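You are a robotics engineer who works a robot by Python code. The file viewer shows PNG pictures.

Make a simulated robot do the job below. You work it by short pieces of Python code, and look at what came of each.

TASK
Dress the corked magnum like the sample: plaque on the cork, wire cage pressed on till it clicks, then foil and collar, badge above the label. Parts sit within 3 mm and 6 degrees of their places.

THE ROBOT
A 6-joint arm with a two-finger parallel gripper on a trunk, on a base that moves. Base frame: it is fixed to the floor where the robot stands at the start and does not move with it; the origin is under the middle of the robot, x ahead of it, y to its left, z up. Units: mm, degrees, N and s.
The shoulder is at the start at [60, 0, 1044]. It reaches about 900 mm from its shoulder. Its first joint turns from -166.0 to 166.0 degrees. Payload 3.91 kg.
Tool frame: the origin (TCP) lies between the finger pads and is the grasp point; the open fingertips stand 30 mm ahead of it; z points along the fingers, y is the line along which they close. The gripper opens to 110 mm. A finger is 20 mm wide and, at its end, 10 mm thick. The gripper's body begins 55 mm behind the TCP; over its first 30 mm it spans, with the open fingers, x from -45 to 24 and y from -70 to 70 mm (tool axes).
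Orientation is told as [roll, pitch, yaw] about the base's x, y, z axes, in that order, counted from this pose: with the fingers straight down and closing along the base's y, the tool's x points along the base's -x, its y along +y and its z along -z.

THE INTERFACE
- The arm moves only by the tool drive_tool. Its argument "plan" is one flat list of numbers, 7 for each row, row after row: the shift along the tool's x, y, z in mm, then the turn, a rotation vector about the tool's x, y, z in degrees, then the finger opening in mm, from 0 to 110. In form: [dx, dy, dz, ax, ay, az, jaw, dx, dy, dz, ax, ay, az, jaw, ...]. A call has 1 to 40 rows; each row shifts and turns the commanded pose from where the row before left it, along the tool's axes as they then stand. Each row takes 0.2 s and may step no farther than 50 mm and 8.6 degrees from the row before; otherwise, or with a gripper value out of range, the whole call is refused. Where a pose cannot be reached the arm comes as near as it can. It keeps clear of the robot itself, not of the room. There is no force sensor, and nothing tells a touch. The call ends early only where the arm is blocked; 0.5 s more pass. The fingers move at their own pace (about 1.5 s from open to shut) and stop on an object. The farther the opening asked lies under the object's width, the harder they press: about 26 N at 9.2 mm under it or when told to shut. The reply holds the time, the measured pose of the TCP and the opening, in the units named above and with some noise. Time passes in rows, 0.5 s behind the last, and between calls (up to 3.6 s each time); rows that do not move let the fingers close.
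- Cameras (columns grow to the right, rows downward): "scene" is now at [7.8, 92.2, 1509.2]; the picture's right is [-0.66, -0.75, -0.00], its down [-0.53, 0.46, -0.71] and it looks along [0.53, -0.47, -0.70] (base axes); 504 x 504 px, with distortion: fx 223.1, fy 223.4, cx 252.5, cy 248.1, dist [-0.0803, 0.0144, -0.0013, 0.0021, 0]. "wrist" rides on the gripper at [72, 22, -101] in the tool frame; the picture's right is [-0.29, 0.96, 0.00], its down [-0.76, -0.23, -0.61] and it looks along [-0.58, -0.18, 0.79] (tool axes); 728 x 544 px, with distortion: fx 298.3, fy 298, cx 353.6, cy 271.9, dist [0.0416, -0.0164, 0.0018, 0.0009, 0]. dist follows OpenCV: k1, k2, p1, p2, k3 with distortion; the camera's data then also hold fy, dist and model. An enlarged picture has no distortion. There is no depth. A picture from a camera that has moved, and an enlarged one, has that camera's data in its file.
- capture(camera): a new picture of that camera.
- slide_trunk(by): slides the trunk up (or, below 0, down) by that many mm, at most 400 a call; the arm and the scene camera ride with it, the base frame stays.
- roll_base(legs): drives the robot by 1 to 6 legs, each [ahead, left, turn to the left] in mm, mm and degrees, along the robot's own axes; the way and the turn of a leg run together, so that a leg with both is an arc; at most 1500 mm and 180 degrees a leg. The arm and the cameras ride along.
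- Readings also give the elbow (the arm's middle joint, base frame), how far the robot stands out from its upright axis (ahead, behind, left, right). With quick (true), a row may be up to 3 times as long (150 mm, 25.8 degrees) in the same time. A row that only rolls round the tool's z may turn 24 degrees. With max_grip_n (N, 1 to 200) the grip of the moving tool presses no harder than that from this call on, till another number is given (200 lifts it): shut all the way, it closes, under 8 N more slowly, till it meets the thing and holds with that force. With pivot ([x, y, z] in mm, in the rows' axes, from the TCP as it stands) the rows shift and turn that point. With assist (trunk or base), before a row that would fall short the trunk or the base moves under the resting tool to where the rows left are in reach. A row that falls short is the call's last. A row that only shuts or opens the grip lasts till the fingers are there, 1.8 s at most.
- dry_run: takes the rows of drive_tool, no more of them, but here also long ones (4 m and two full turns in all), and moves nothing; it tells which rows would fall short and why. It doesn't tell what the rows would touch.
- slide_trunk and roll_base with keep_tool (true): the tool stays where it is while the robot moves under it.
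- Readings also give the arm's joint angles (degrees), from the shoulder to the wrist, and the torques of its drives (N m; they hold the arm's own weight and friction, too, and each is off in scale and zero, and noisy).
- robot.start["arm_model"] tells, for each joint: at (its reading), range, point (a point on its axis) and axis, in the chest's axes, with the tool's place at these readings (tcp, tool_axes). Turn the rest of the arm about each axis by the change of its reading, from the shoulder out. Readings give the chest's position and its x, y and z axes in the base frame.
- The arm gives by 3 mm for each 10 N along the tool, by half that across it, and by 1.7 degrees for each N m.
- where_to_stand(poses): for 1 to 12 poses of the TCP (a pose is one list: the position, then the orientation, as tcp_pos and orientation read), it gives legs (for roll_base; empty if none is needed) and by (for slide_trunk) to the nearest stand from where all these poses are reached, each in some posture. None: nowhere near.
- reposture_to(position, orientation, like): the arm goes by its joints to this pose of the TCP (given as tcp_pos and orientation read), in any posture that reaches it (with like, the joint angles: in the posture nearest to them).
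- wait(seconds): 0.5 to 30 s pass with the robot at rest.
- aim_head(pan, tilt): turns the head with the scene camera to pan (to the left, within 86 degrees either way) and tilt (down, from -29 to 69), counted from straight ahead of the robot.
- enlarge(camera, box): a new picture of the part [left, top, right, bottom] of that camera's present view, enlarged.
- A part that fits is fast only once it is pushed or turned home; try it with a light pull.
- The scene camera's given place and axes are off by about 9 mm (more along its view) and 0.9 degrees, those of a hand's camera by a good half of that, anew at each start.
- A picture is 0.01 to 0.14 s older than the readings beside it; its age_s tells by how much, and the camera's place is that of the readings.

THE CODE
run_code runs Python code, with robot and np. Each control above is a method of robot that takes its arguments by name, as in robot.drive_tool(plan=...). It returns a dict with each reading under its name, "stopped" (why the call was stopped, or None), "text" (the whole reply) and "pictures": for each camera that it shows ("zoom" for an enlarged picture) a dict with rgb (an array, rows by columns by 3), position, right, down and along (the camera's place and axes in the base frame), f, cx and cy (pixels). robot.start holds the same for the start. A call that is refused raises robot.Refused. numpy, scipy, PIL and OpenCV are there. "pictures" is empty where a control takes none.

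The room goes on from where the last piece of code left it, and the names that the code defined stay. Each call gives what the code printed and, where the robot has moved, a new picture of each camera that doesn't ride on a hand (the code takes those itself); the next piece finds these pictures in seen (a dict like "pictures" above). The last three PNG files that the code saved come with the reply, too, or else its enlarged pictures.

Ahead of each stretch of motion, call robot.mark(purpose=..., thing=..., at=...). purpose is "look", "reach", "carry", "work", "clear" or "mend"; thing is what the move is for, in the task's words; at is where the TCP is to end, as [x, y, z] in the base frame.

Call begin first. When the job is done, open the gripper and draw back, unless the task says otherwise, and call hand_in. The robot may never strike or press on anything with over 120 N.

Request:
begin()

```text
The code runs in /workdir/runs/start0.
t: 0.0
tcp_pos: [110.6, -403.3, 1064.6]
orientation: [0.0, 0.0, 0.0]
width: 110.1
joint angles: [82.8, 19.6, 0.0, 87.4, 0.0, 73.0, -82.8]
joint torques: [-0.8, -9.58, 0.58, -7.72, -0.01, -0.15, 0.35]
elbow: [72.9, -94.2, 1398.6]
trunk travel left (down, up): [-484.0, 106.0]
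robot x, y, heading: [-0.3, 0.6, -0.0]
stands out: [296.0, 296.0, 296.0, 474.0]
chest position: [-0.2, -0.1, 1043.6]
chest axes: [[1.0, 0.0, 0.0002], [0.0, 1.0, 0.0004], [-0.0002, -0.0004, 1.0]]
head pan, tilt: [-41.4, 44.6]
at 0 s; pictures: scene
```

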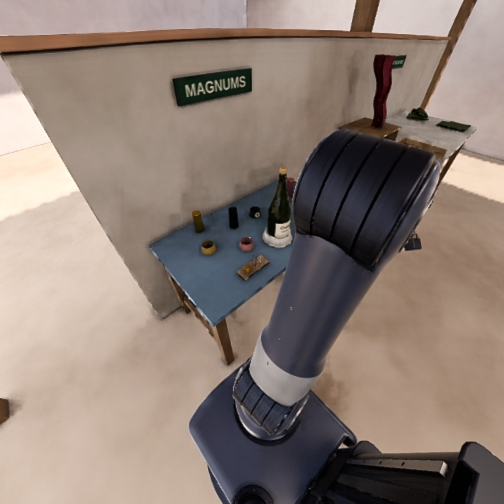

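```python
import numpy as np, cv2, json
from PIL import Image
print({k:(v if k not in('pictures','text') else None) for k,v in robot.start.items()})
for k,p in robot.start['pictures'].items():
    print(k,{a:b for a,b in p.items() if a!='rgb'})
r=robot.enlarge(camera='scene',box=[140,140,340,340])
Image.fromarray(r['pictures']['zoom']['rgb']).save('a.png')
print(r['text'])
r=robot.capture(camera='wrist')
Image.fromarray(r['pictures']['wrist']['rgb']).save('b.png')
print(r['text'])
print({a:b for a,b in r['pictures']['wrist'].items() if a!='rgb'})
```

```text
{'stopped': None, 'text': None, 't': 0.0, 'tcp_pos': [110.6, -403.3, 1064.6], 'orientation': [0.0, 0.0, 0.0], 'width': 110.1, 'joint angles': [82.8, 19.6, 0.0, 87.4, 0.0, 73.0, -82.8], 'joint torques': [-0.8, -9.58, 0.58, -7.72, -0.01, -0.15, 0.35], 'elbow': [72.9, -94.2, 1398.6], 'trunk travel left (down, up)': [-484.0, 106.0], 'robot x, y, heading': [-0.3, 0.6, -0.0], 'stands out': [296.0, 296.0, 296.0, 474.0], 'chest position': [-0.2, -0.1, 1043.6], 'chest axes': [[1.0, 0.0, 0.0002], [0.0, 1.0, 0.0004], [-0.0002, -0.0004, 1.0]], 'head pan, tilt': [-41.4, 44.6], 'pictures': None, 'arm_model': {'at': [82.83, 19.63, 0.0, 87.38, 0.0, 73.0, -82.83], 'range': [[-164.0, 164.0], [-84.0, 118.0], [0.0, 0.0], [2.0, 152.0], [-164.0, 164.0], [-115.0, 115.0], [-172.0, 172.0]], 'point': [[60.2, 0.3, -165.5], [60.2, 0.4, 0.1], [64.8, -36.0, 103.0], [72.0, -92.8, 353.1], [83.7, -186.1, 293.0], [110.9, -402.9, 226.2], [110.9, -402.9, 156.2]], 'axis': [[-0.0002, -0.0004, -1.0], [0.9922, 0.1247, -0.0002], [0.0, 0.0, 0.0], [0.9922, 0.1247, -0.0002], [0.1192, -0.9489, -0.2922], [0.9922, 0.1247, -0.0003], [-0.0003, -0.0003, -1.0]], 'slides': [False, False, False, False, False, False, False], 'tcp': [110.9, -403.0, 21.2], 'tool_axes': [[-1.0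, 0.0001, 0.0003], [0.0001, 1.0, -0.0003], [-0.0003, -0.0003, -1.0]]}}
scene {'position': array([   7.8,   92.2, 1509.2]), 'right': array([-6.616e-01, -7.499e-01, -4.000e-04]), 'down': array([-0.5261,  0.4646, -0.7123]), 'along': array([ 0.5343, -0.471 , -0.7019]), 'f': 223.1, 'cx': 252.5, 'cy': 248.1, 'fy': 223.4, 'dist': array([-0.0803,  0.0144, -0.0013,  0.0021,  0.    ]), 'model': 'radial', 'age_s': 0.049}
wrist {'position': array([  39.2, -381.6, 1166.5]), 'right': array([ 2.898e-01,  9.570e-01, -1.000e-04]), 'down': array([ 0.7588, -0.2297,  0.6095]), 'along': array([ 0.5833, -0.1767, -0.7927]), 'f': 298.3, 'cx': 353.6, 'cy': 271.9, 'fy': 298.0, 'dist': array([ 0.0416, -0.0164,  0.0018,  0.0009,  0.    ]), 'model': 'radial', 'age_s': 0.05}
2.43 times; it has an f, cx and cy of its own
taken
{'position': array([  39.2, -381.6, 1166.5]), 'right': array([ 2.898e-01,  9.570e-01, -1.000e-04]), 'down': array([ 0.7588, -0.2297,  0.6095]), 'along': array([ 0.5833, -0.1767, -0.7927]), 'f': 298.3, 'cx': 353.6, 'cy': 271.9, 'fy': 298.0, 'dist': array([ 0.0416, -0.0164,  0.0018,  0.0009,  0.    ]), 'model': 'radial', 'age_s': 0.05}
at 0 s; pictures: a.png, b.png
```

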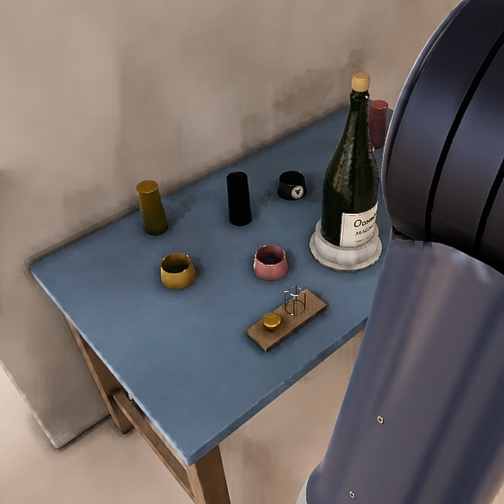

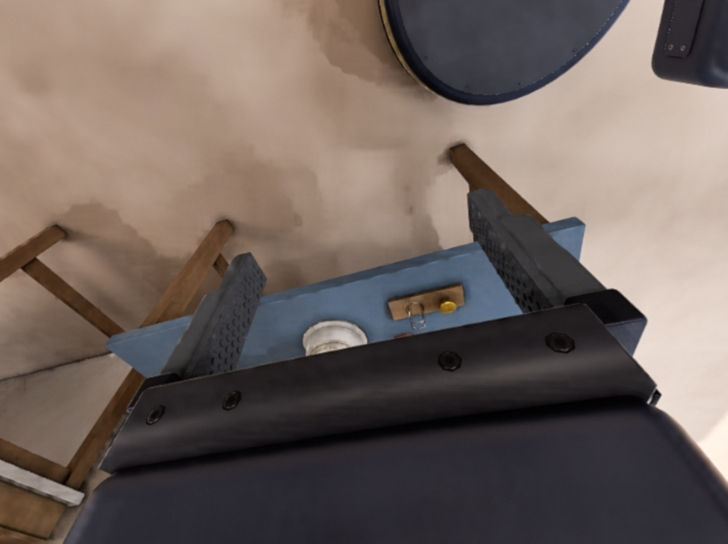

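```python
from scipy.spatial.transform import Rotation as Rot
from scipy.optimize import least_squares
np.set_printoptions(precision=1,suppress=True)
def ray(p,u,v):
    f=p['f']; fy=p.get('fy',f)
    if 'dist' in p and p['dist'] is not None:
        K=np.array([[f,0,p['cx']],[0,fy,p['cy']],[0,0,1.]])
        xy=cv2.undistortPointsIter(np.array([[[u,v]]],float),K,np.array(p['dist'],float),None,None,(3,100,1e-10))[0,0]
    else: xy=np.array([(u-p['cx'])/f,(v-p['cy'])/fy])
    d=xy[0]*np.array(p['right'])+xy[1]*np.array(p['down'])+np.array(p['along'])
    return np.array(p['position'],float),d/np.linalg.norm(d)
def proj(p,X):
    X=np.atleast_2d(X)-np.array(p['position'])
    c=np.stack([X@p['right'],X@p['down'],X@p['along']],1)
    f=p['f']; fy=p.get('fy',f)
    K=np.array([[f,0,p['cx']],[0,fy,p['cy']],[0,0,1.]])
    d=np.array(p['dist'],float) if p.get('dist') is not None else np.zeros(5)
    return cv2.projectPoints(c,np.zeros(3),np.zeros(3),K,d)[0][:,0]
def onz(p,u,v,z):
    o,d=ray(p,u,v); return o+d*(z-o[2])/d[2]
def tri(*obs):
    A=np.zeros((3,3));b=np.zeros(3);rs=[ray(*o) for o in obs]
    for o,d in rs:
        M=np.eye(3)-np.outer(d,d);A+=M;b+=M@o
    X=np.linalg.solve(A,b)
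    return X,np.array([np.linalg.norm(np.cross(X-o,d)) for o,d in rs])
def zoom(cam,box,name):
    p=robot.enlarge(camera=cam,box=box)['pictures']['zoom']
    Image.fromarray(p['rgb']).save(name); return p
def cap(cam,name):
    p=robot.capture(camera=cam)['pictures'][cam]
    Image.fromarray(p['rgb']).save(name); return p
S0=robot.start['pictures']['scene'];W0=robot.start['pictures']['wrist']
zs0=zoom('scene',[215,215,299,299],'a.png')
zs1=zoom('scene',[240,160,324,244],'b.png')
zw0=zoom('wrist',[290,240,490,390],'c.png')
print({a:b for a,b in zw0.items() if a!='rgb'})
```

```text
{'position': array([  39.2, -381.6, 1166.5]), 'right': array([ 0.3,  1. , -0. ]), 'down': array([ 0.8, -0.2,  0.6]), 'along': array([ 0.6, -0.2, -0.8]), 'f': 1085.7, 'cx': 233.5, 'cy': 116.2, 'age_s': 0.05}
at 0 s; pictures: a.png, b.png, c.png
```

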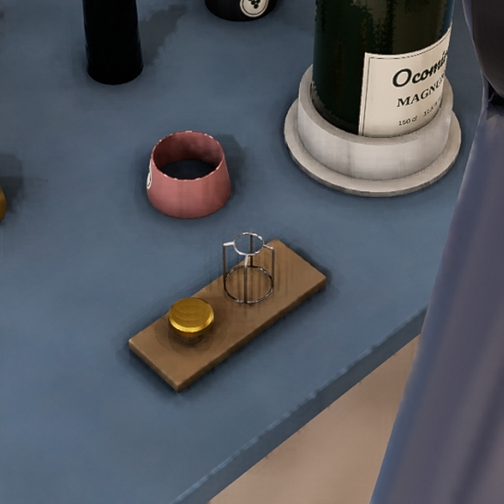

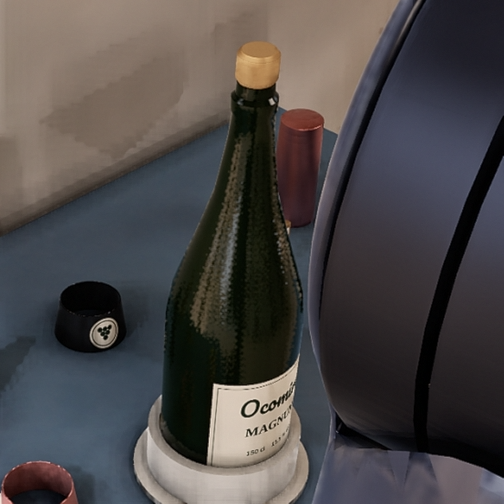

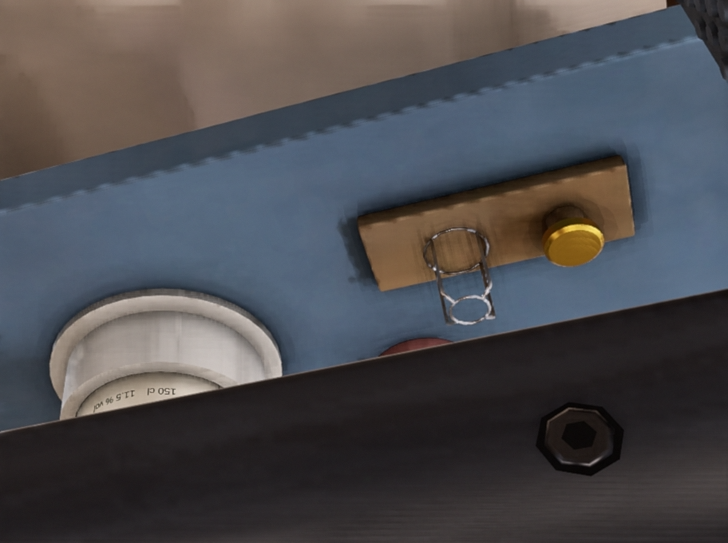

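```python
print('plaque',tri((zs0,191,314),(zw0,574,245)))
print('cage top',tri((zs0,248,243),(zw0,470,309)))
print('cage bot',tri((zs0,248,284),(zw0,457,250)))
print('board near left',tri((zs0,177,384),(zw0,627,163)))
print('board far left',tri((zs0,129,341),(zw0,635,235)))
print('board near right',tri((zs0,328,278),(zw0,360,223)))
print('board far right',tri((zs0,279,238),(zw0,380,290)))
print('table corner',tri((S0,215.5,323),(W0,583,225)))
for z in (650,700):
  print(z)
  for n,(u,v) in dict(c1=(215.5,323),c2=(151,246),gf=(200,231),bf=(235,227.5),gc=(210,249),pc=(247,246),bc=(255.5,215),bot=(277,238)).items():
    print(n,onz(S0,u,v,z))
  print('w',onz(W0,583,225,z),onz(W0,107,345,z))
```

```text
plaque (array([ 519. , -324.8,  723.9]), array([7.6, 7.6]))
cage top (array([ 527.6, -390.8,  748.9]), array([8.6, 8.6]))
cage bot (array([ 525.6, -390.2,  703.3]), array([8.4, 8.4]))
board near left (array([ 489.1, -285.7,  699. ]), array([7.9, 7.9]))
board far left (array([ 547.8, -285.2,  697.9]), array([7., 7.]))
board near right (array([ 485.5, -441. ,  705.7]), array([8.9, 8.9]))
board far right (array([ 545.2, -442.1,  704.7]), array([8.9, 8.9]))
table corner (array([410.6, -69.2, 688.9]), array([2.8, 2.8]))
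650
c1 [432.8 -77.9 650. ]
c2 [1053.8  -65.2  650. ]
gf [ 979.1 -344.9  650. ]
bf [ 865.3 -522.3  650. ]
gc [ 810.9 -304.8  650. ]
pc [ 694.4 -472.5  650. ]
bc [ 877.4 -700.3  650. ]
bot [ 630.5 -644.7  650. ]
w [437.2 -43.9 650. ] [  462.2 -1185.8   650. ]
700
c1 [408.1 -68.  700. ]
c2 [992.9 -56.1 700. ]
gf [ 922.6 -319.4  700. ]
bf [ 815.4 -486.6  700. ]
gc [ 764.1 -281.7  700. ]
pc [ 654.5 -439.6  700. ]
bc [ 826.8 -654.2  700. ]
bot [ 594.3 -601.8  700. ]
w [398.6 -76.6 700. ] [  421.3 -1108.    700. ]
at 0 s; pictures: none, as the robot has not moved
```

```python
z=zoom('scene',[330,30,490,190],'a.png')
z=zoom('scene',[150,40,290,180],'b.png')
z=zoom('wrist',[0,200,300,544],'c.png')
```

```text
at 0 s; pictures: a.png, b.png, c.png
```

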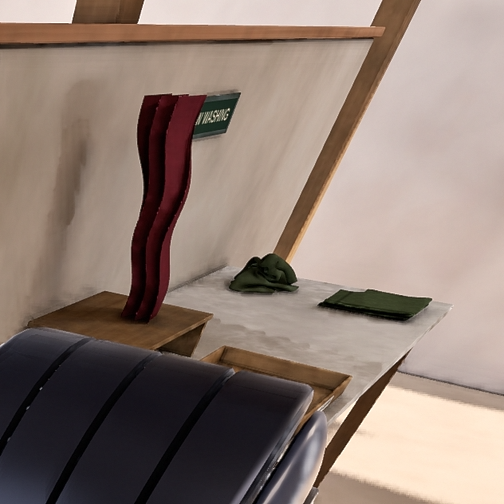

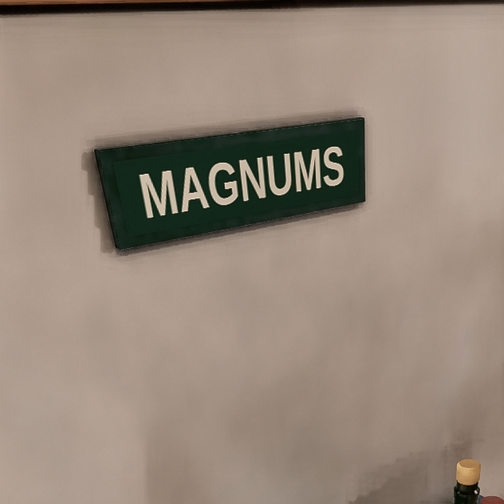

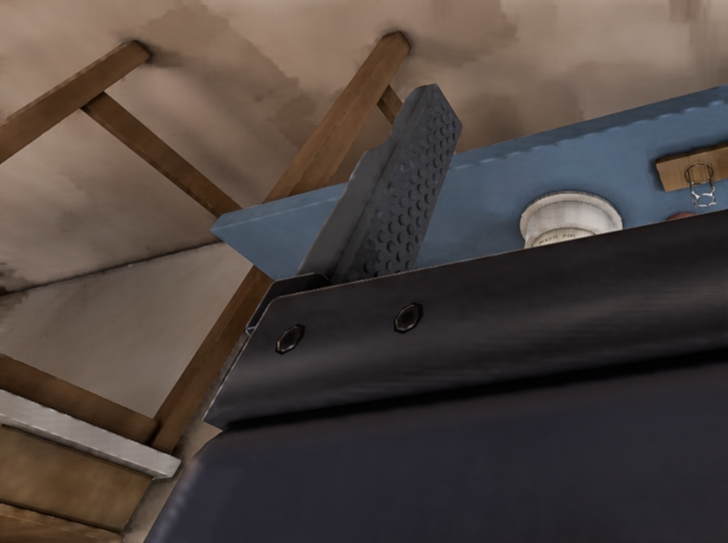

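```python
robot.mark(purpose='reach',thing='plaque',at=[160,-1003,1065])
r=robot.roll_base(legs=[[50,-600,0]])
print(r['text'])
r=robot.aim_head(pan=-5,tilt=42)
print(r['text'])
S1=cap('scene','a.png')
print({a:b for a,b in S1.items() if a!='rgb'})
```

```text
t: 3.4
tcp_pos: [162.0, -1002.5, 1064.7]
orientation: [0.1, 0.0, 0.0]
width: 110.1
joint angles: [82.8, 19.6, 0.0, 87.4, 0.0, 73.0, -82.8]
joint torques: [-0.61, -9.33, 0.58, -7.87, 0.0, -0.2, 0.31]
elbow: [124.5, -693.4, 1399.9]
trunk travel left (down, up): [-484.0, 106.0]
robot x, y, heading: [51.2, -600.2, 0.2]
stands out: [296.0, 296.0, 296.0, 473.0]
chest position: [50.6, -599.2, 1044.5]
chest axes: [[1.0, 0.0004, 0.0], [-0.0004, 1.0, 0.0001], [0.0, -0.0001, 1.0]]
head pan, tilt: [-41.4, 44.6]
t: 4.8
tcp_pos: [161.8, -1002.8, 1064.5]
orientation: [0.0, 0.0, 0.0]
width: 110.1
joint angles: [82.9, 19.7, 0.0, 87.4, 0.0, 73.0, -82.8]
joint torques: [-0.86, -9.95, 0.63, -7.43, 0.01, -0.17, 0.31]
elbow: [124.5, -693.4, 1399.9]
trunk travel left (down, up): [-484.0, 106.0]
robot x, y, heading: [51.1, -600.0, 0.2]
stands out: [296.0, 296.0, 296.0, 474.0]
chest position: [50.4, -599.3, 1044.5]
chest axes: [[1.0, 0.0003, 0.0002], [-0.0003, 1.0, 0.0004], [-0.0002, -0.0004, 1.0]]
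head pan, tilt: [-4.9, 42.1]
{'position': array([  83.3, -454.7, 1513.2]), 'right': array([-0.1, -1. , -0. ]), 'down': array([-0.7,  0.1, -0.7]), 'along': array([ 0.7, -0.1, -0.7]), 'f': 223.1, 'cx': 252.5, 'cy': 248.1, 'fy': 223.4, 'dist': array([-0.1,  0. , -0. ,  0. ,  0. ]), 'model': 'radial', 'age_s': 0.05}
at 5 s; pictures: scene, a.png
```

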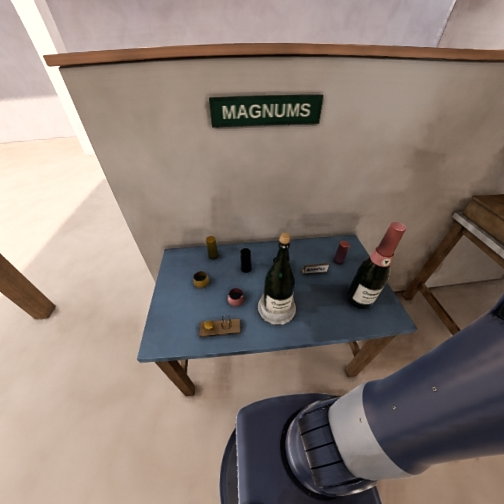

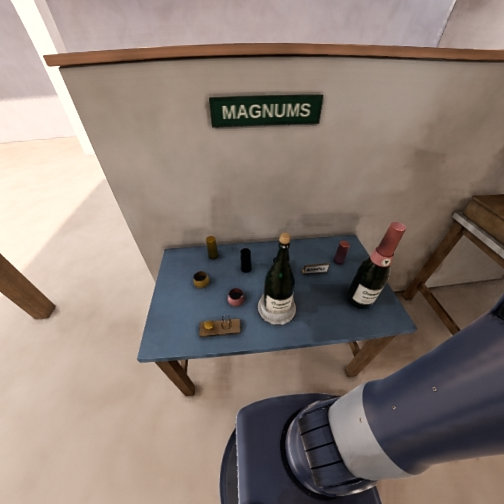

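```python
np.set_printoptions(precision=2,suppress=True)
z1s=zoom('scene',[330,215,430,315],'a.png')
z1b=zoom('scene',[232,228,332,328],'b.png')
z1p=zoom('scene',[180,262,264,346],'c.png')
```

```text
at 5 s; pictures: a.png, b.png, c.png
```

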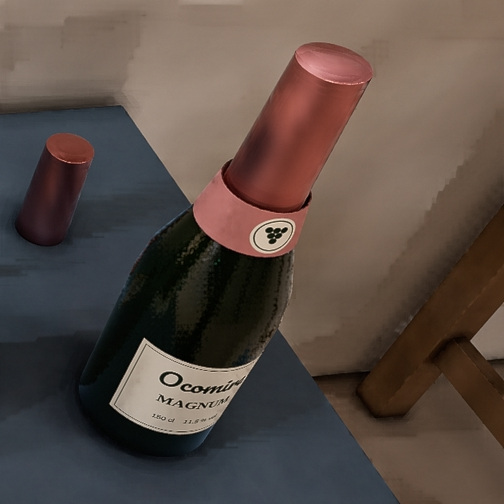

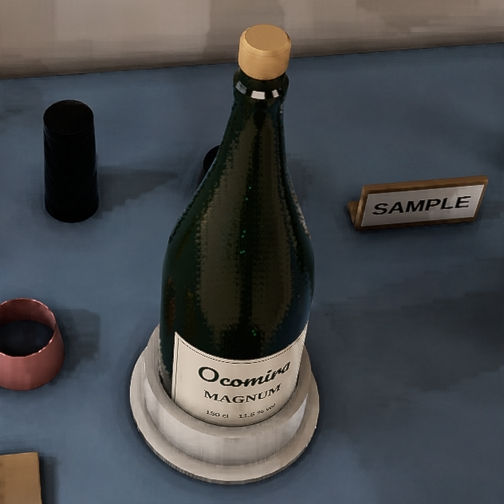

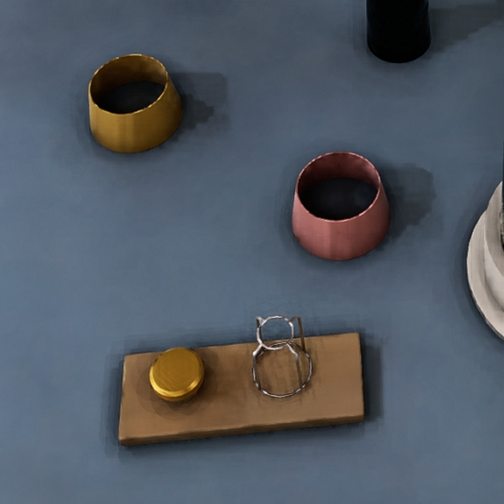

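```python
z1f=zoom('scene',[290,215,374,299],'a.png')
z1n=zoom('scene',[362,218,412,268],'b.png')
z1g=zoom('scene',[185,225,269,309],'c.png')
```

```text
at 5 s; pictures: a.png, b.png, c.png
```

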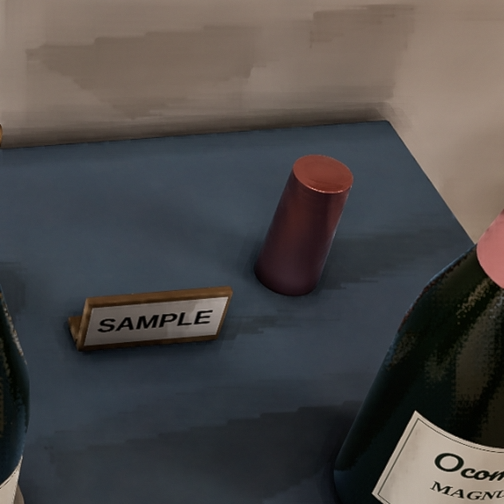

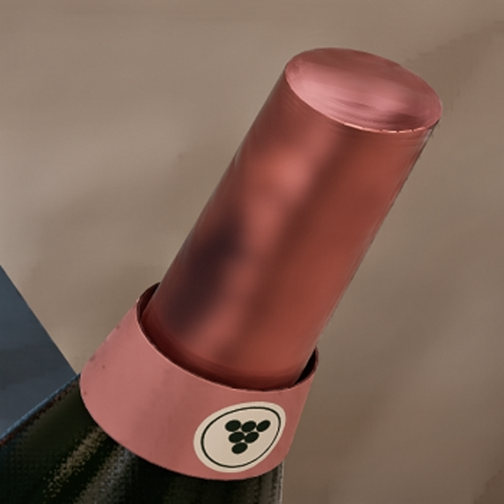

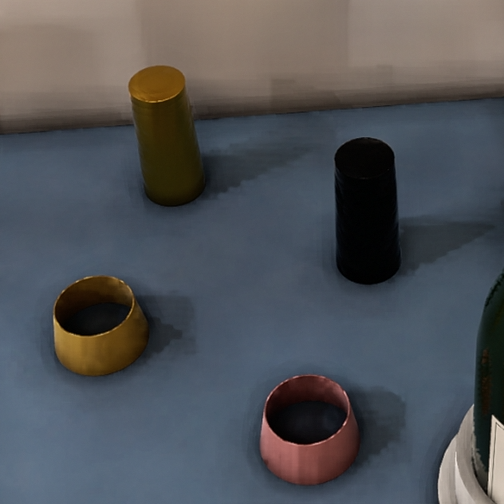

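```python
obs={
'cork':[(zs1,258,50),(z1b,265,37)],
'foil':[(zs1,301,119),(z1f,322,173)],
'plaque':[(zs0,191,314),(z1p,177,370),(zw0,574,245)],
'cagetop':[(zs0,248,243),(z1p,276,332),(zw0,470,309)],
'cagebot':[(zs0,248,284),(z1p,282,370),(zw0,457,250)],
'bNL':[(zs0,177,384),(z1p,119,438),(zw0,627,163)],
'bFL':[(zs0,129,341),(z1p,124,354),(zw0,635,235)],
'bNR':[(zs0,328,278),(z1p,364,415),(zw0,360,223)],
'bFR':[(zs0,279,238),(z1p,359,333),(zw0,380,290)],
'collar':[(zs0,188,155),(z1p,339,186)],
'tNL':[(S0,215.5,323),(S1,137.5,357.5),(W0,583,225)],
'tFL':[(S0,151,246),(S1,164.5,249)],
'tNR':[(S1,416.5,328),(W0,107,345)],
}
for k,o in obs.items():
    print(k,*tri(*[x for x in o if x[0] is not zw0 and x[0] is not W0]) if k!='tNR' else tri(*o))
```

```text
cork [ 591.9 -595.5 1098.1] [1.79 1.79]
foil [ 827.32 -952.81  833.44] [1.02 1.02]
plaque [ 521.8  -324.91  734.58] [1.37 1.37]
cagetop [ 529.   -390.55  760.84] [0.43 0.43]
cagebot [ 528.49 -390.66  713.66] [0.62 0.62]
bNL [ 492.93 -286.31  708.46] [0.88 0.88]
bFL [ 549.85 -284.66  709.8 ] [1.99 1.99]
bNR [ 491.76 -443.54  713.41] [1.43 1.43]
bFR [ 548.87 -442.82  715.83] [1.51 1.51]
collar [ 652.67 -433.66  742.07] [0.65 0.65]
tNL [416.49 -67.58 701.79] [8.39 8.39]
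tFL [996.13 -55.39 706.46] [7.06 7.06]
tNR [  468.84 -1197.06   642.58] [0.63 0.63]
at 5 s; pictures: none, as the robot has not moved
```

```python
from scipy.interpolate import CubicSpline, PchipInterpolator
from scipy.spatial.transform import RotationSpline, Slerp
R0=np.diag([-1.,1,-1])
def Rori(o): return Rot.from_euler('xyz',o,degrees=True).as_matrix()@R0
def ori(R): return Rot.from_matrix(R@R0).as_euler('xyz',degrees=True)
last=r
def state(r=None):
    r=r or last
    return np.array(r['tcp_pos'],float),Rori(r['orientation']),r['width']
def mkpath(p0,R0_,j0,wps,vmax=45,amax=7.5,ease=True,smooth=True):
    # wps: list of (pos, R, jaw)
    P=np.array([p0]+[w[0] for w in wps],float); Rs=Rot.from_matrix(np.array([R0_]+[w[1] for w in wps])); J=np.array([j0]+[w[2] for w in wps],float)
    seg=[max(np.linalg.norm(P[i+1]-P[i])/vmax,np.degrees((Rs[i].inv()*Rs[i+1]).magnitude())/amax,1e-3) for i in range(len(P)-1)]
    s=np.r_[0,np.cumsum(seg)]
    fp=PchipInterpolator(s,P) if (smooth and len(P)>2) else (lambda t:np.stack([np.interp(t,s,P[:,k]) for k in range(3)],-1))
    fr=Slerp(s,Rs)
    t=np.linspace(0,s[-1],1500); PP=fp(t); RR=fr(t)
    d=np.maximum(np.linalg.norm(np.diff(PP,axis=0),axis=1)/vmax,np.degrees((RR[:-1].inv()*RR[1:]).magnitude())/amax)+1e-9
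    c=np.r_[0,np.cumsum(d)]
    n=max(1,int(np.ceil(c[-1]+(1.0 if ease and c[-1]>1 else 0))))
    w=np.ones(n)
    if ease and n>=3: w[0]=.55; w[-1]=.45
    u=np.cumsum(w)/w.sum()*c[-1]
    tt=np.clip(np.interp(u,c,t),0,s[-1])
    return fp(tt),fr(tt).as_matrix(),np.interp(tt,s,J)
def rows(p0,R_,Ps,Rs,Js):
    out=[];p=p0;R=R_
    for q,Q,j in zip(Ps,Rs,Js):
        out+=list(R.T@(q-p))+list(Rot.from_matrix(R.T@Q).as_rotvec(degrees=True))+[float(np.clip(j,0,110))]
        p,R=q,Q
    return [round(float(x),3) for x in out]
CMD={'p':None,'R':None,'j':110.}
def sync():
    p,R,w=state(); CMD['p']=p;CMD['R']=R
sync()
def brief(r):
    print({k:r.get(k) for k in ('t','stopped','tcp_pos','orientation','width','joint angles','joint torques','elbow')})
def go(wps,dry=False,vmax=45,amax=7.5,ease=True,smooth=True,extra=0,**kw):
    global last
    Ps,Rs,Js=mkpath(CMD['p'],CMD['R'],CMD['j'],wps,vmax,amax,ease,smooth)
    plan=rows(CMD['p'],CMD['R'],Ps,Rs,Js)+[0,0,0,0,0,0,float(Js[-1])]*extra
    if dry:
        print(len(Ps),'rows');print(np.round(Ps)); print(robot.dry_run(plan=plan)['text']); return
    r=robot.drive_tool(plan=plan,**kw); last=r
    CMD['p']=Ps[-1].copy();CMD['R']=Rs[-1].copy();CMD['j']=float(Js[-1])
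    brief(r)
    p,R,w=state(r)
    print('err',p-CMD['p'],Rot.from_matrix(R@CMD['R'].T).as_rotvec(degrees=True))
    return r
wpA=[([350,-840,1075],Rori([0,0,0]),110),([425,-620,1065],Rori([0,0,5]),110),([455,-420,990],Rori([0,0,15]),110)]
go(wpA,dry=True)
print(robot.where_to_stand(poses=[[522,-325,750,0,0,45],[592,-596,1170,0,0,45]])['text'])
print('sample base',onz(z1s,150,400,703), 'sample top',onz(z1s,334,63,1102))
```

```text
17 rows
[[ 183. -991. 1066.]
 [ 221. -969. 1069.]
 [ 256. -943. 1072.]
 [ 290. -914. 1073.]
 [ 320. -883. 1074.]
 [ 346. -847. 1075.]
 [ 366. -808. 1075.]
 [ 383. -768. 1074.]
 [ 398. -726. 1072.]
 [ 410. -684. 1070.]
 [ 420. -642. 1067.]
 [ 429. -599. 1062.]
 [ 437. -557. 1052.]
 [ 444. -516. 1037.]
 [ 450. -476. 1019.]
 [ 454. -437.  999.]
 [ 455. -420.  990.]]
every row is in reach
legs: []
by: 100.0
sample base [ 612.55 -981.17  703.  ] sample top [ 600.83 -965.88 1102.  ]
at 5 s; pictures: scene
```

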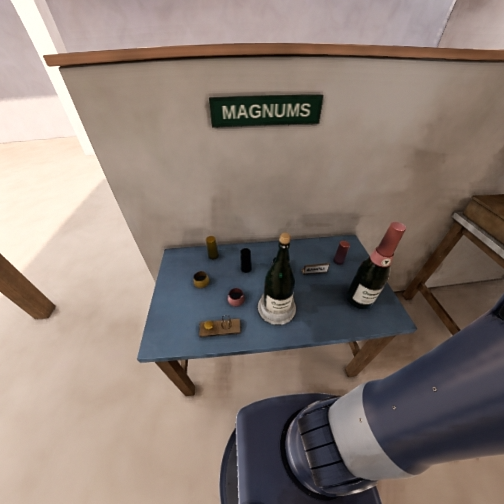

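```python
z1c=zoom('scene',[264,226,304,266],'a.png')
z1l=zoom('scene',[252,276,304,328],'b.png')
z1k=zoom('scene',[198,304,242,348],'c.png')
z1sl=robot.enlarge(camera='scene',box=[344,266,396,318])['pictures']['zoom']
```

```text
at 5 s; pictures: a.png, b.png, c.png
```

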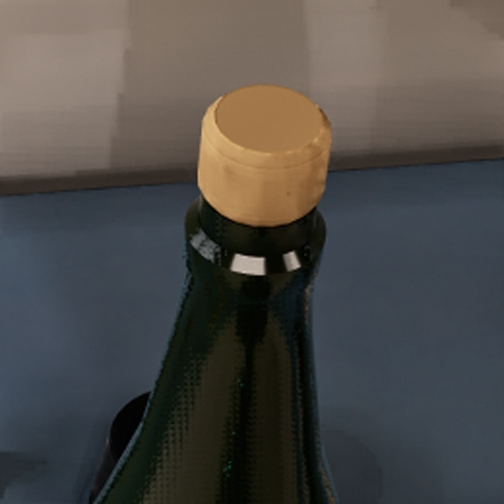

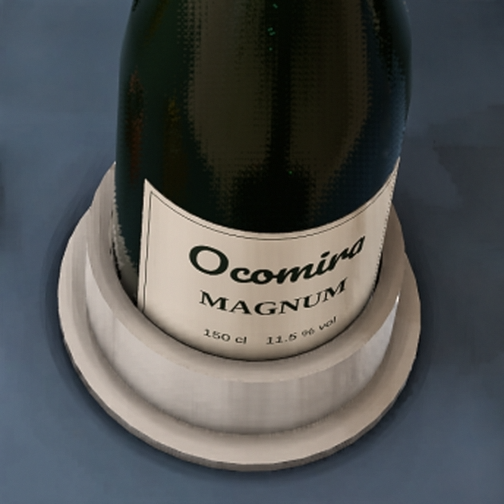

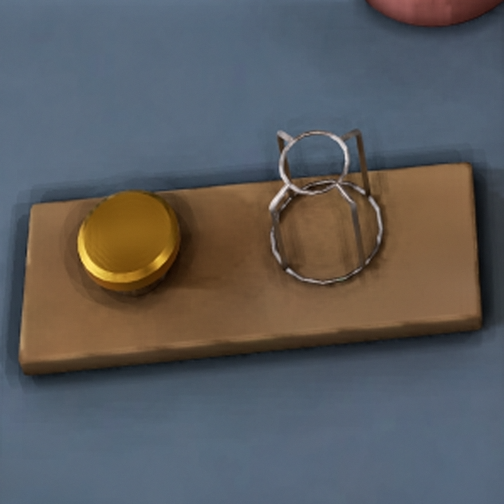

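```python
robot.mark(purpose='reach',thing='plaque',at=[522,-325,750])
r=go(wpA)
W1=cap('wrist','a.png')
zw1=zoom('wrist',[300,110,520,275],'b.png')
print(proj(W1,[[522,-325,735],[529,-391,760],[653,-434,742]]))
```

```text
{'t': 9.2, 'stopped': None, 'tcp_pos': [453.6, -419.1, 990.8], 'orientation': [0.2, 0.1, 14.8], 'width': 110.1, 'joint angles': [-27.4, 22.5, 0.0, 97.8, 0.3, 59.7, 12.5], 'joint torques': [-0.49, -10.18, 0.77, -6.22, 0.14, -0.06, 0.31], 'elbow': [209.5, -547.5, 1391.0]}
err [-1.4  0.9  0.8] [ 0.17  0.15 -0.2 ]
[[432.67 185.55]
 [380.13 201.6 ]
 [348.92 275.76]]
at 9 s; pictures: scene, a.png, b.png
```

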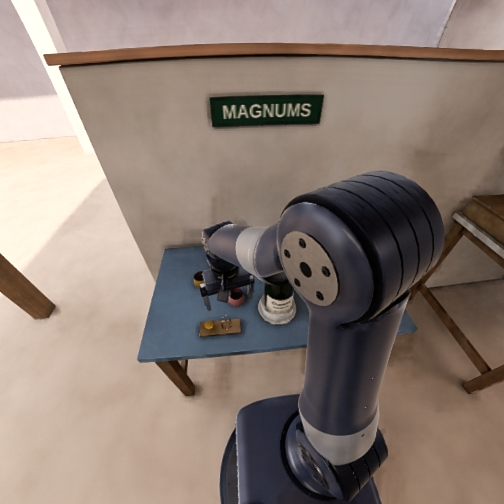

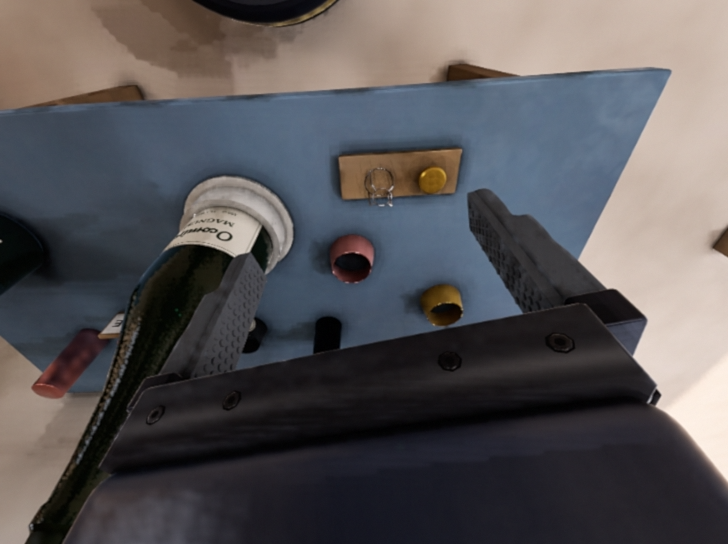

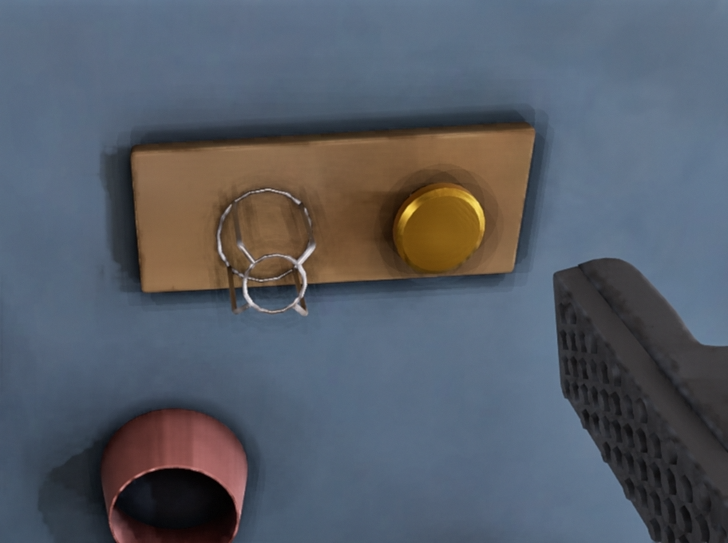

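```python
zf1=zoom('wrist',[440,170,560,260],'a.png')
zf2=zoom('wrist',[180,235,300,325],'b.png')
zg=zoom('scene',[185,240,269,324],'c.png')
zw1foil=robot.enlarge(camera='wrist',box=[10,310,150,415])['pictures']['zoom']
zw1col=robot.enlarge(camera='wrist',box=[290,215,410,305])['pictures']['zoom']
zw1lab=robot.enlarge(camera='wrist',box=[130,160,310,295])['pictures']['zoom']
zw1cage=robot.enlarge(camera='wrist',box=[335,130,470,231])['pictures']['zoom']
ST1=state()
```

```text
at 9 s; pictures: a.png, b.png, c.png
```

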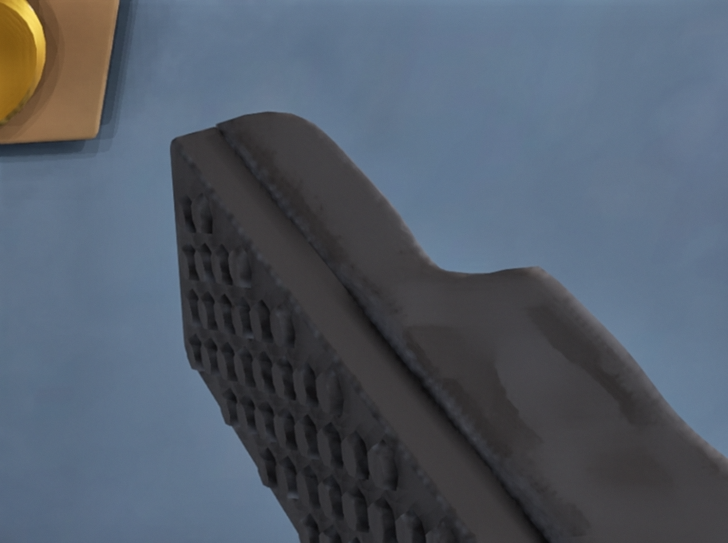

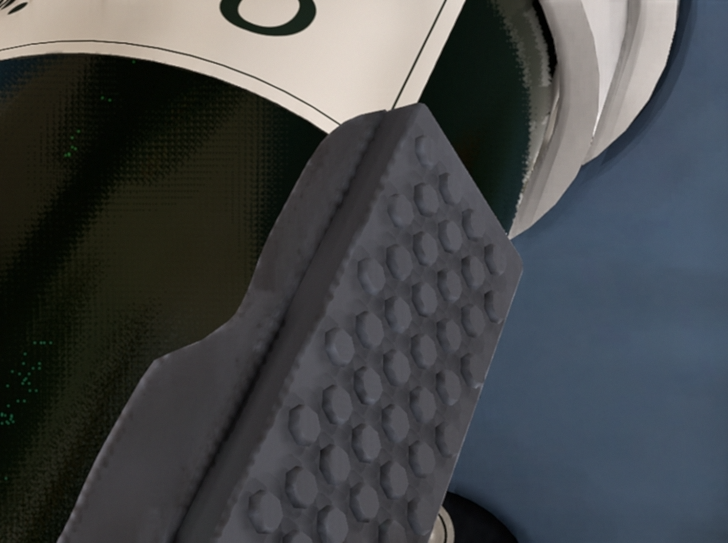

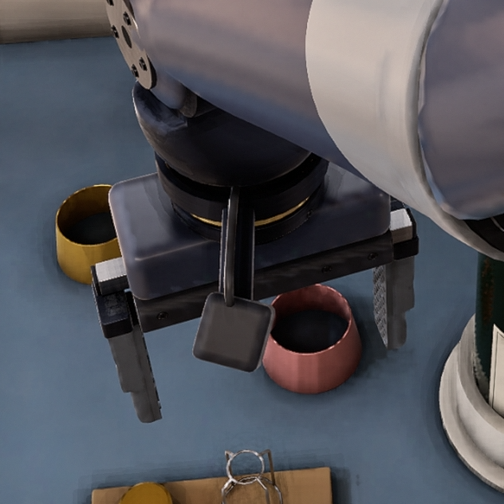

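```python
p,R,w=ST1
for y,z in ((55,zf1),(-55,zf2)):
    print(proj(z,[p+R@np.array([x,y,30]) for x in (10,-10)]))
print(R.T@(W1['position']-p), R.T@W1['right'],R.T@W1['down'],R.T@W1['along'])
print(tri((zw1,440,232),(z1p,177,370),(zs0,191,314)))
r=go([([505,-345,860],Rori([0,0,40]),75),([520,-326,805],Rori([0,0,45]),64)])
W2=cap('wrist','a.png');ST2=state()
```

```text
[[180.09  56.42]
 [197.48 291.15]]
[[403.23  39.01]
 [512.65 218.6 ]]
[  71.12   20.34 -100.71] [-0.29  0.96 -0.  ] [-0.76 -0.23 -0.61] [-0.58 -0.18  0.79]
(array([ 519.45, -325.07,  735.38]), array([3.3 , 3.01, 0.79]))
{'t': 10.9, 'stopped': None, 'tcp_pos': [520.4, -324.0, 806.5], 'orientation': [0.2, 0.4, 45.1], 'width': 64.0, 'joint angles': [-33.7, 55.3, 0.0, 81.1, 0.0, 43.8, -11.4], 'joint torques': [-0.49, -17.15, 0.59, -4.83, 0.13, -0.21, 0.33], 'elbow': [347.3, -439.9, 1272.7]}
err [0.4 2.  1.5] [-0.14  0.42  0.1 ]
at 11 s; pictures: scene, a.png
```

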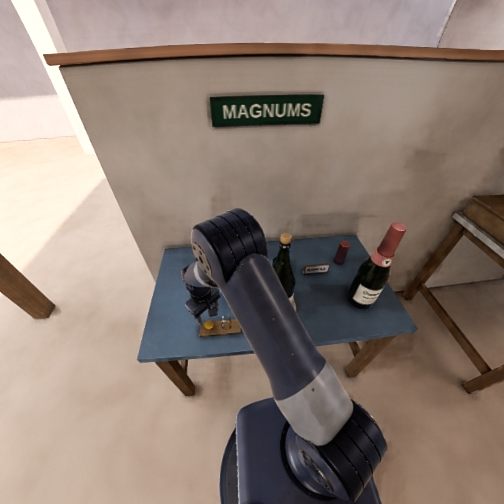

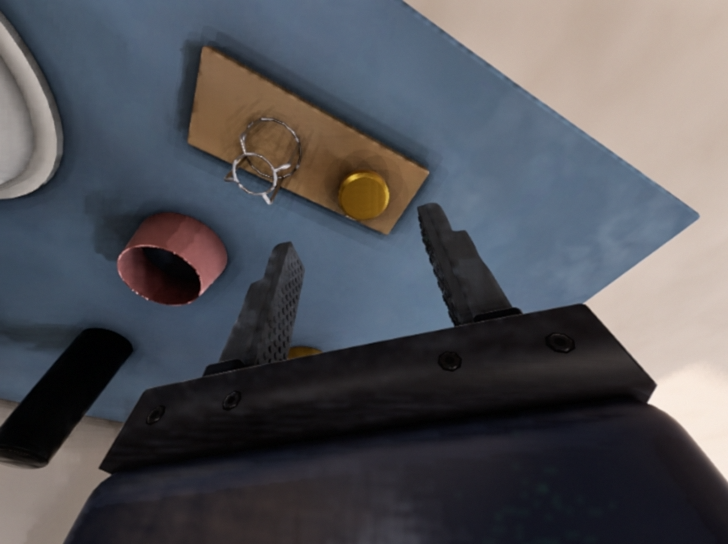

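```python
zw2p=zoom('wrist',[320,150,460,255],'a.png')
zw2c=zoom('wrist',[175,35,415,215],'b.png')
zw2f=zoom('wrist',[105,200,315,357],'c.png')
rr=robot.capture(camera='wrist');print([k for k in rr], rr.get('tcp_pos'))
for W in (W2,zw2p,zw2c,zw2f,rr['pictures']['wrist']): print(W['position'],W['along']*100,W['right']*100)
```

```text
['stopped', 'text', 'taken', 'pictures'] None
[ 454.3 -360.7  907.3] [ 53.29  28.55 -79.65] [-47.37  88.07  -0.12]
[ 454.3 -360.7  907.3] [ 53.29  28.55 -79.65] [-47.37  88.07  -0.12]
[ 454.3 -360.7  907.3] [ 53.29  28.55 -79.65] [-47.37  88.07  -0.12]
[ 454.3 -360.7  907.3] [ 53.29  28.55 -79.65] [-47.37  88.07  -0.12]
[ 454.3 -360.7  907.3] [ 53.29  28.55 -79.65] [-47.37  88.07  -0.12]
at 11 s; pictures: a.png, b.png, c.png
```

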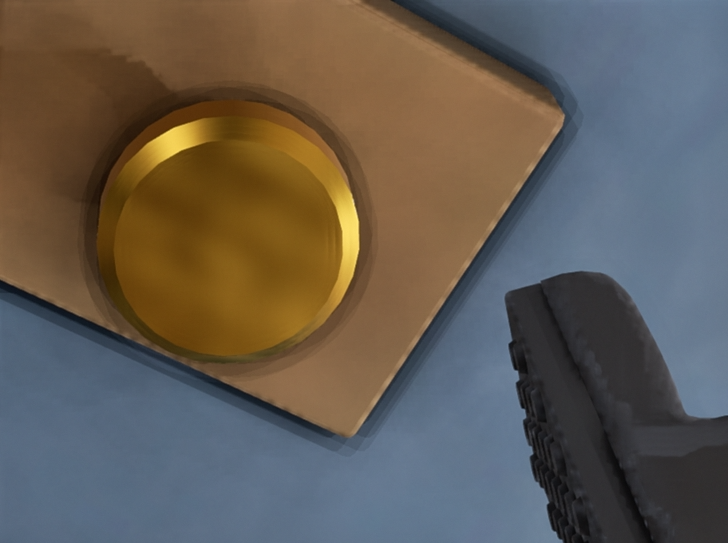

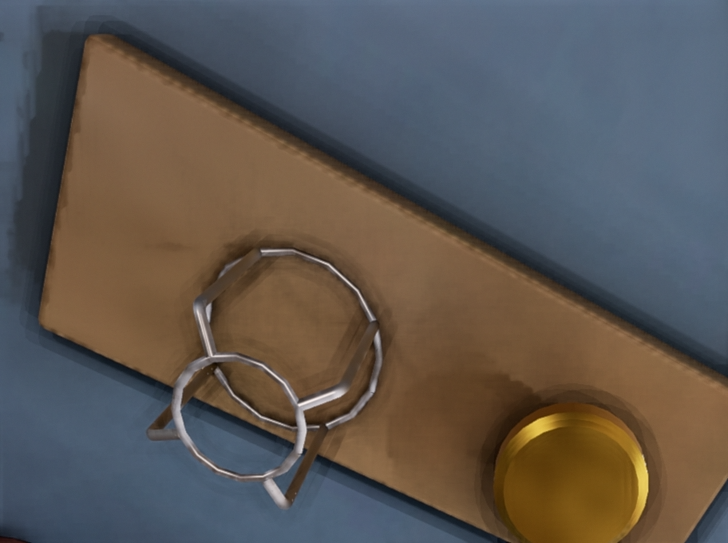

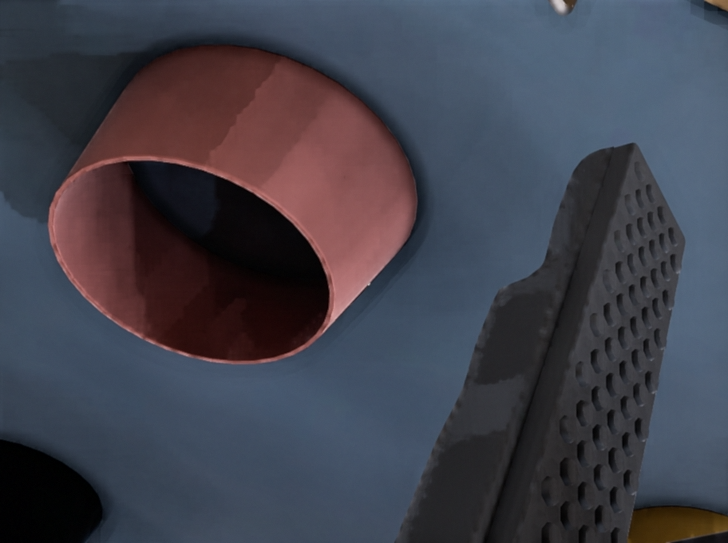

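```python
Image.fromarray(zw1cage['rgb']).save('a.png');Image.fromarray(zw1col['rgb']).save('b.png');Image.fromarray(zw1foil['rgb']).save('c.png')
```

```text
at 11 s; pictures: a.png, b.png, c.png
```

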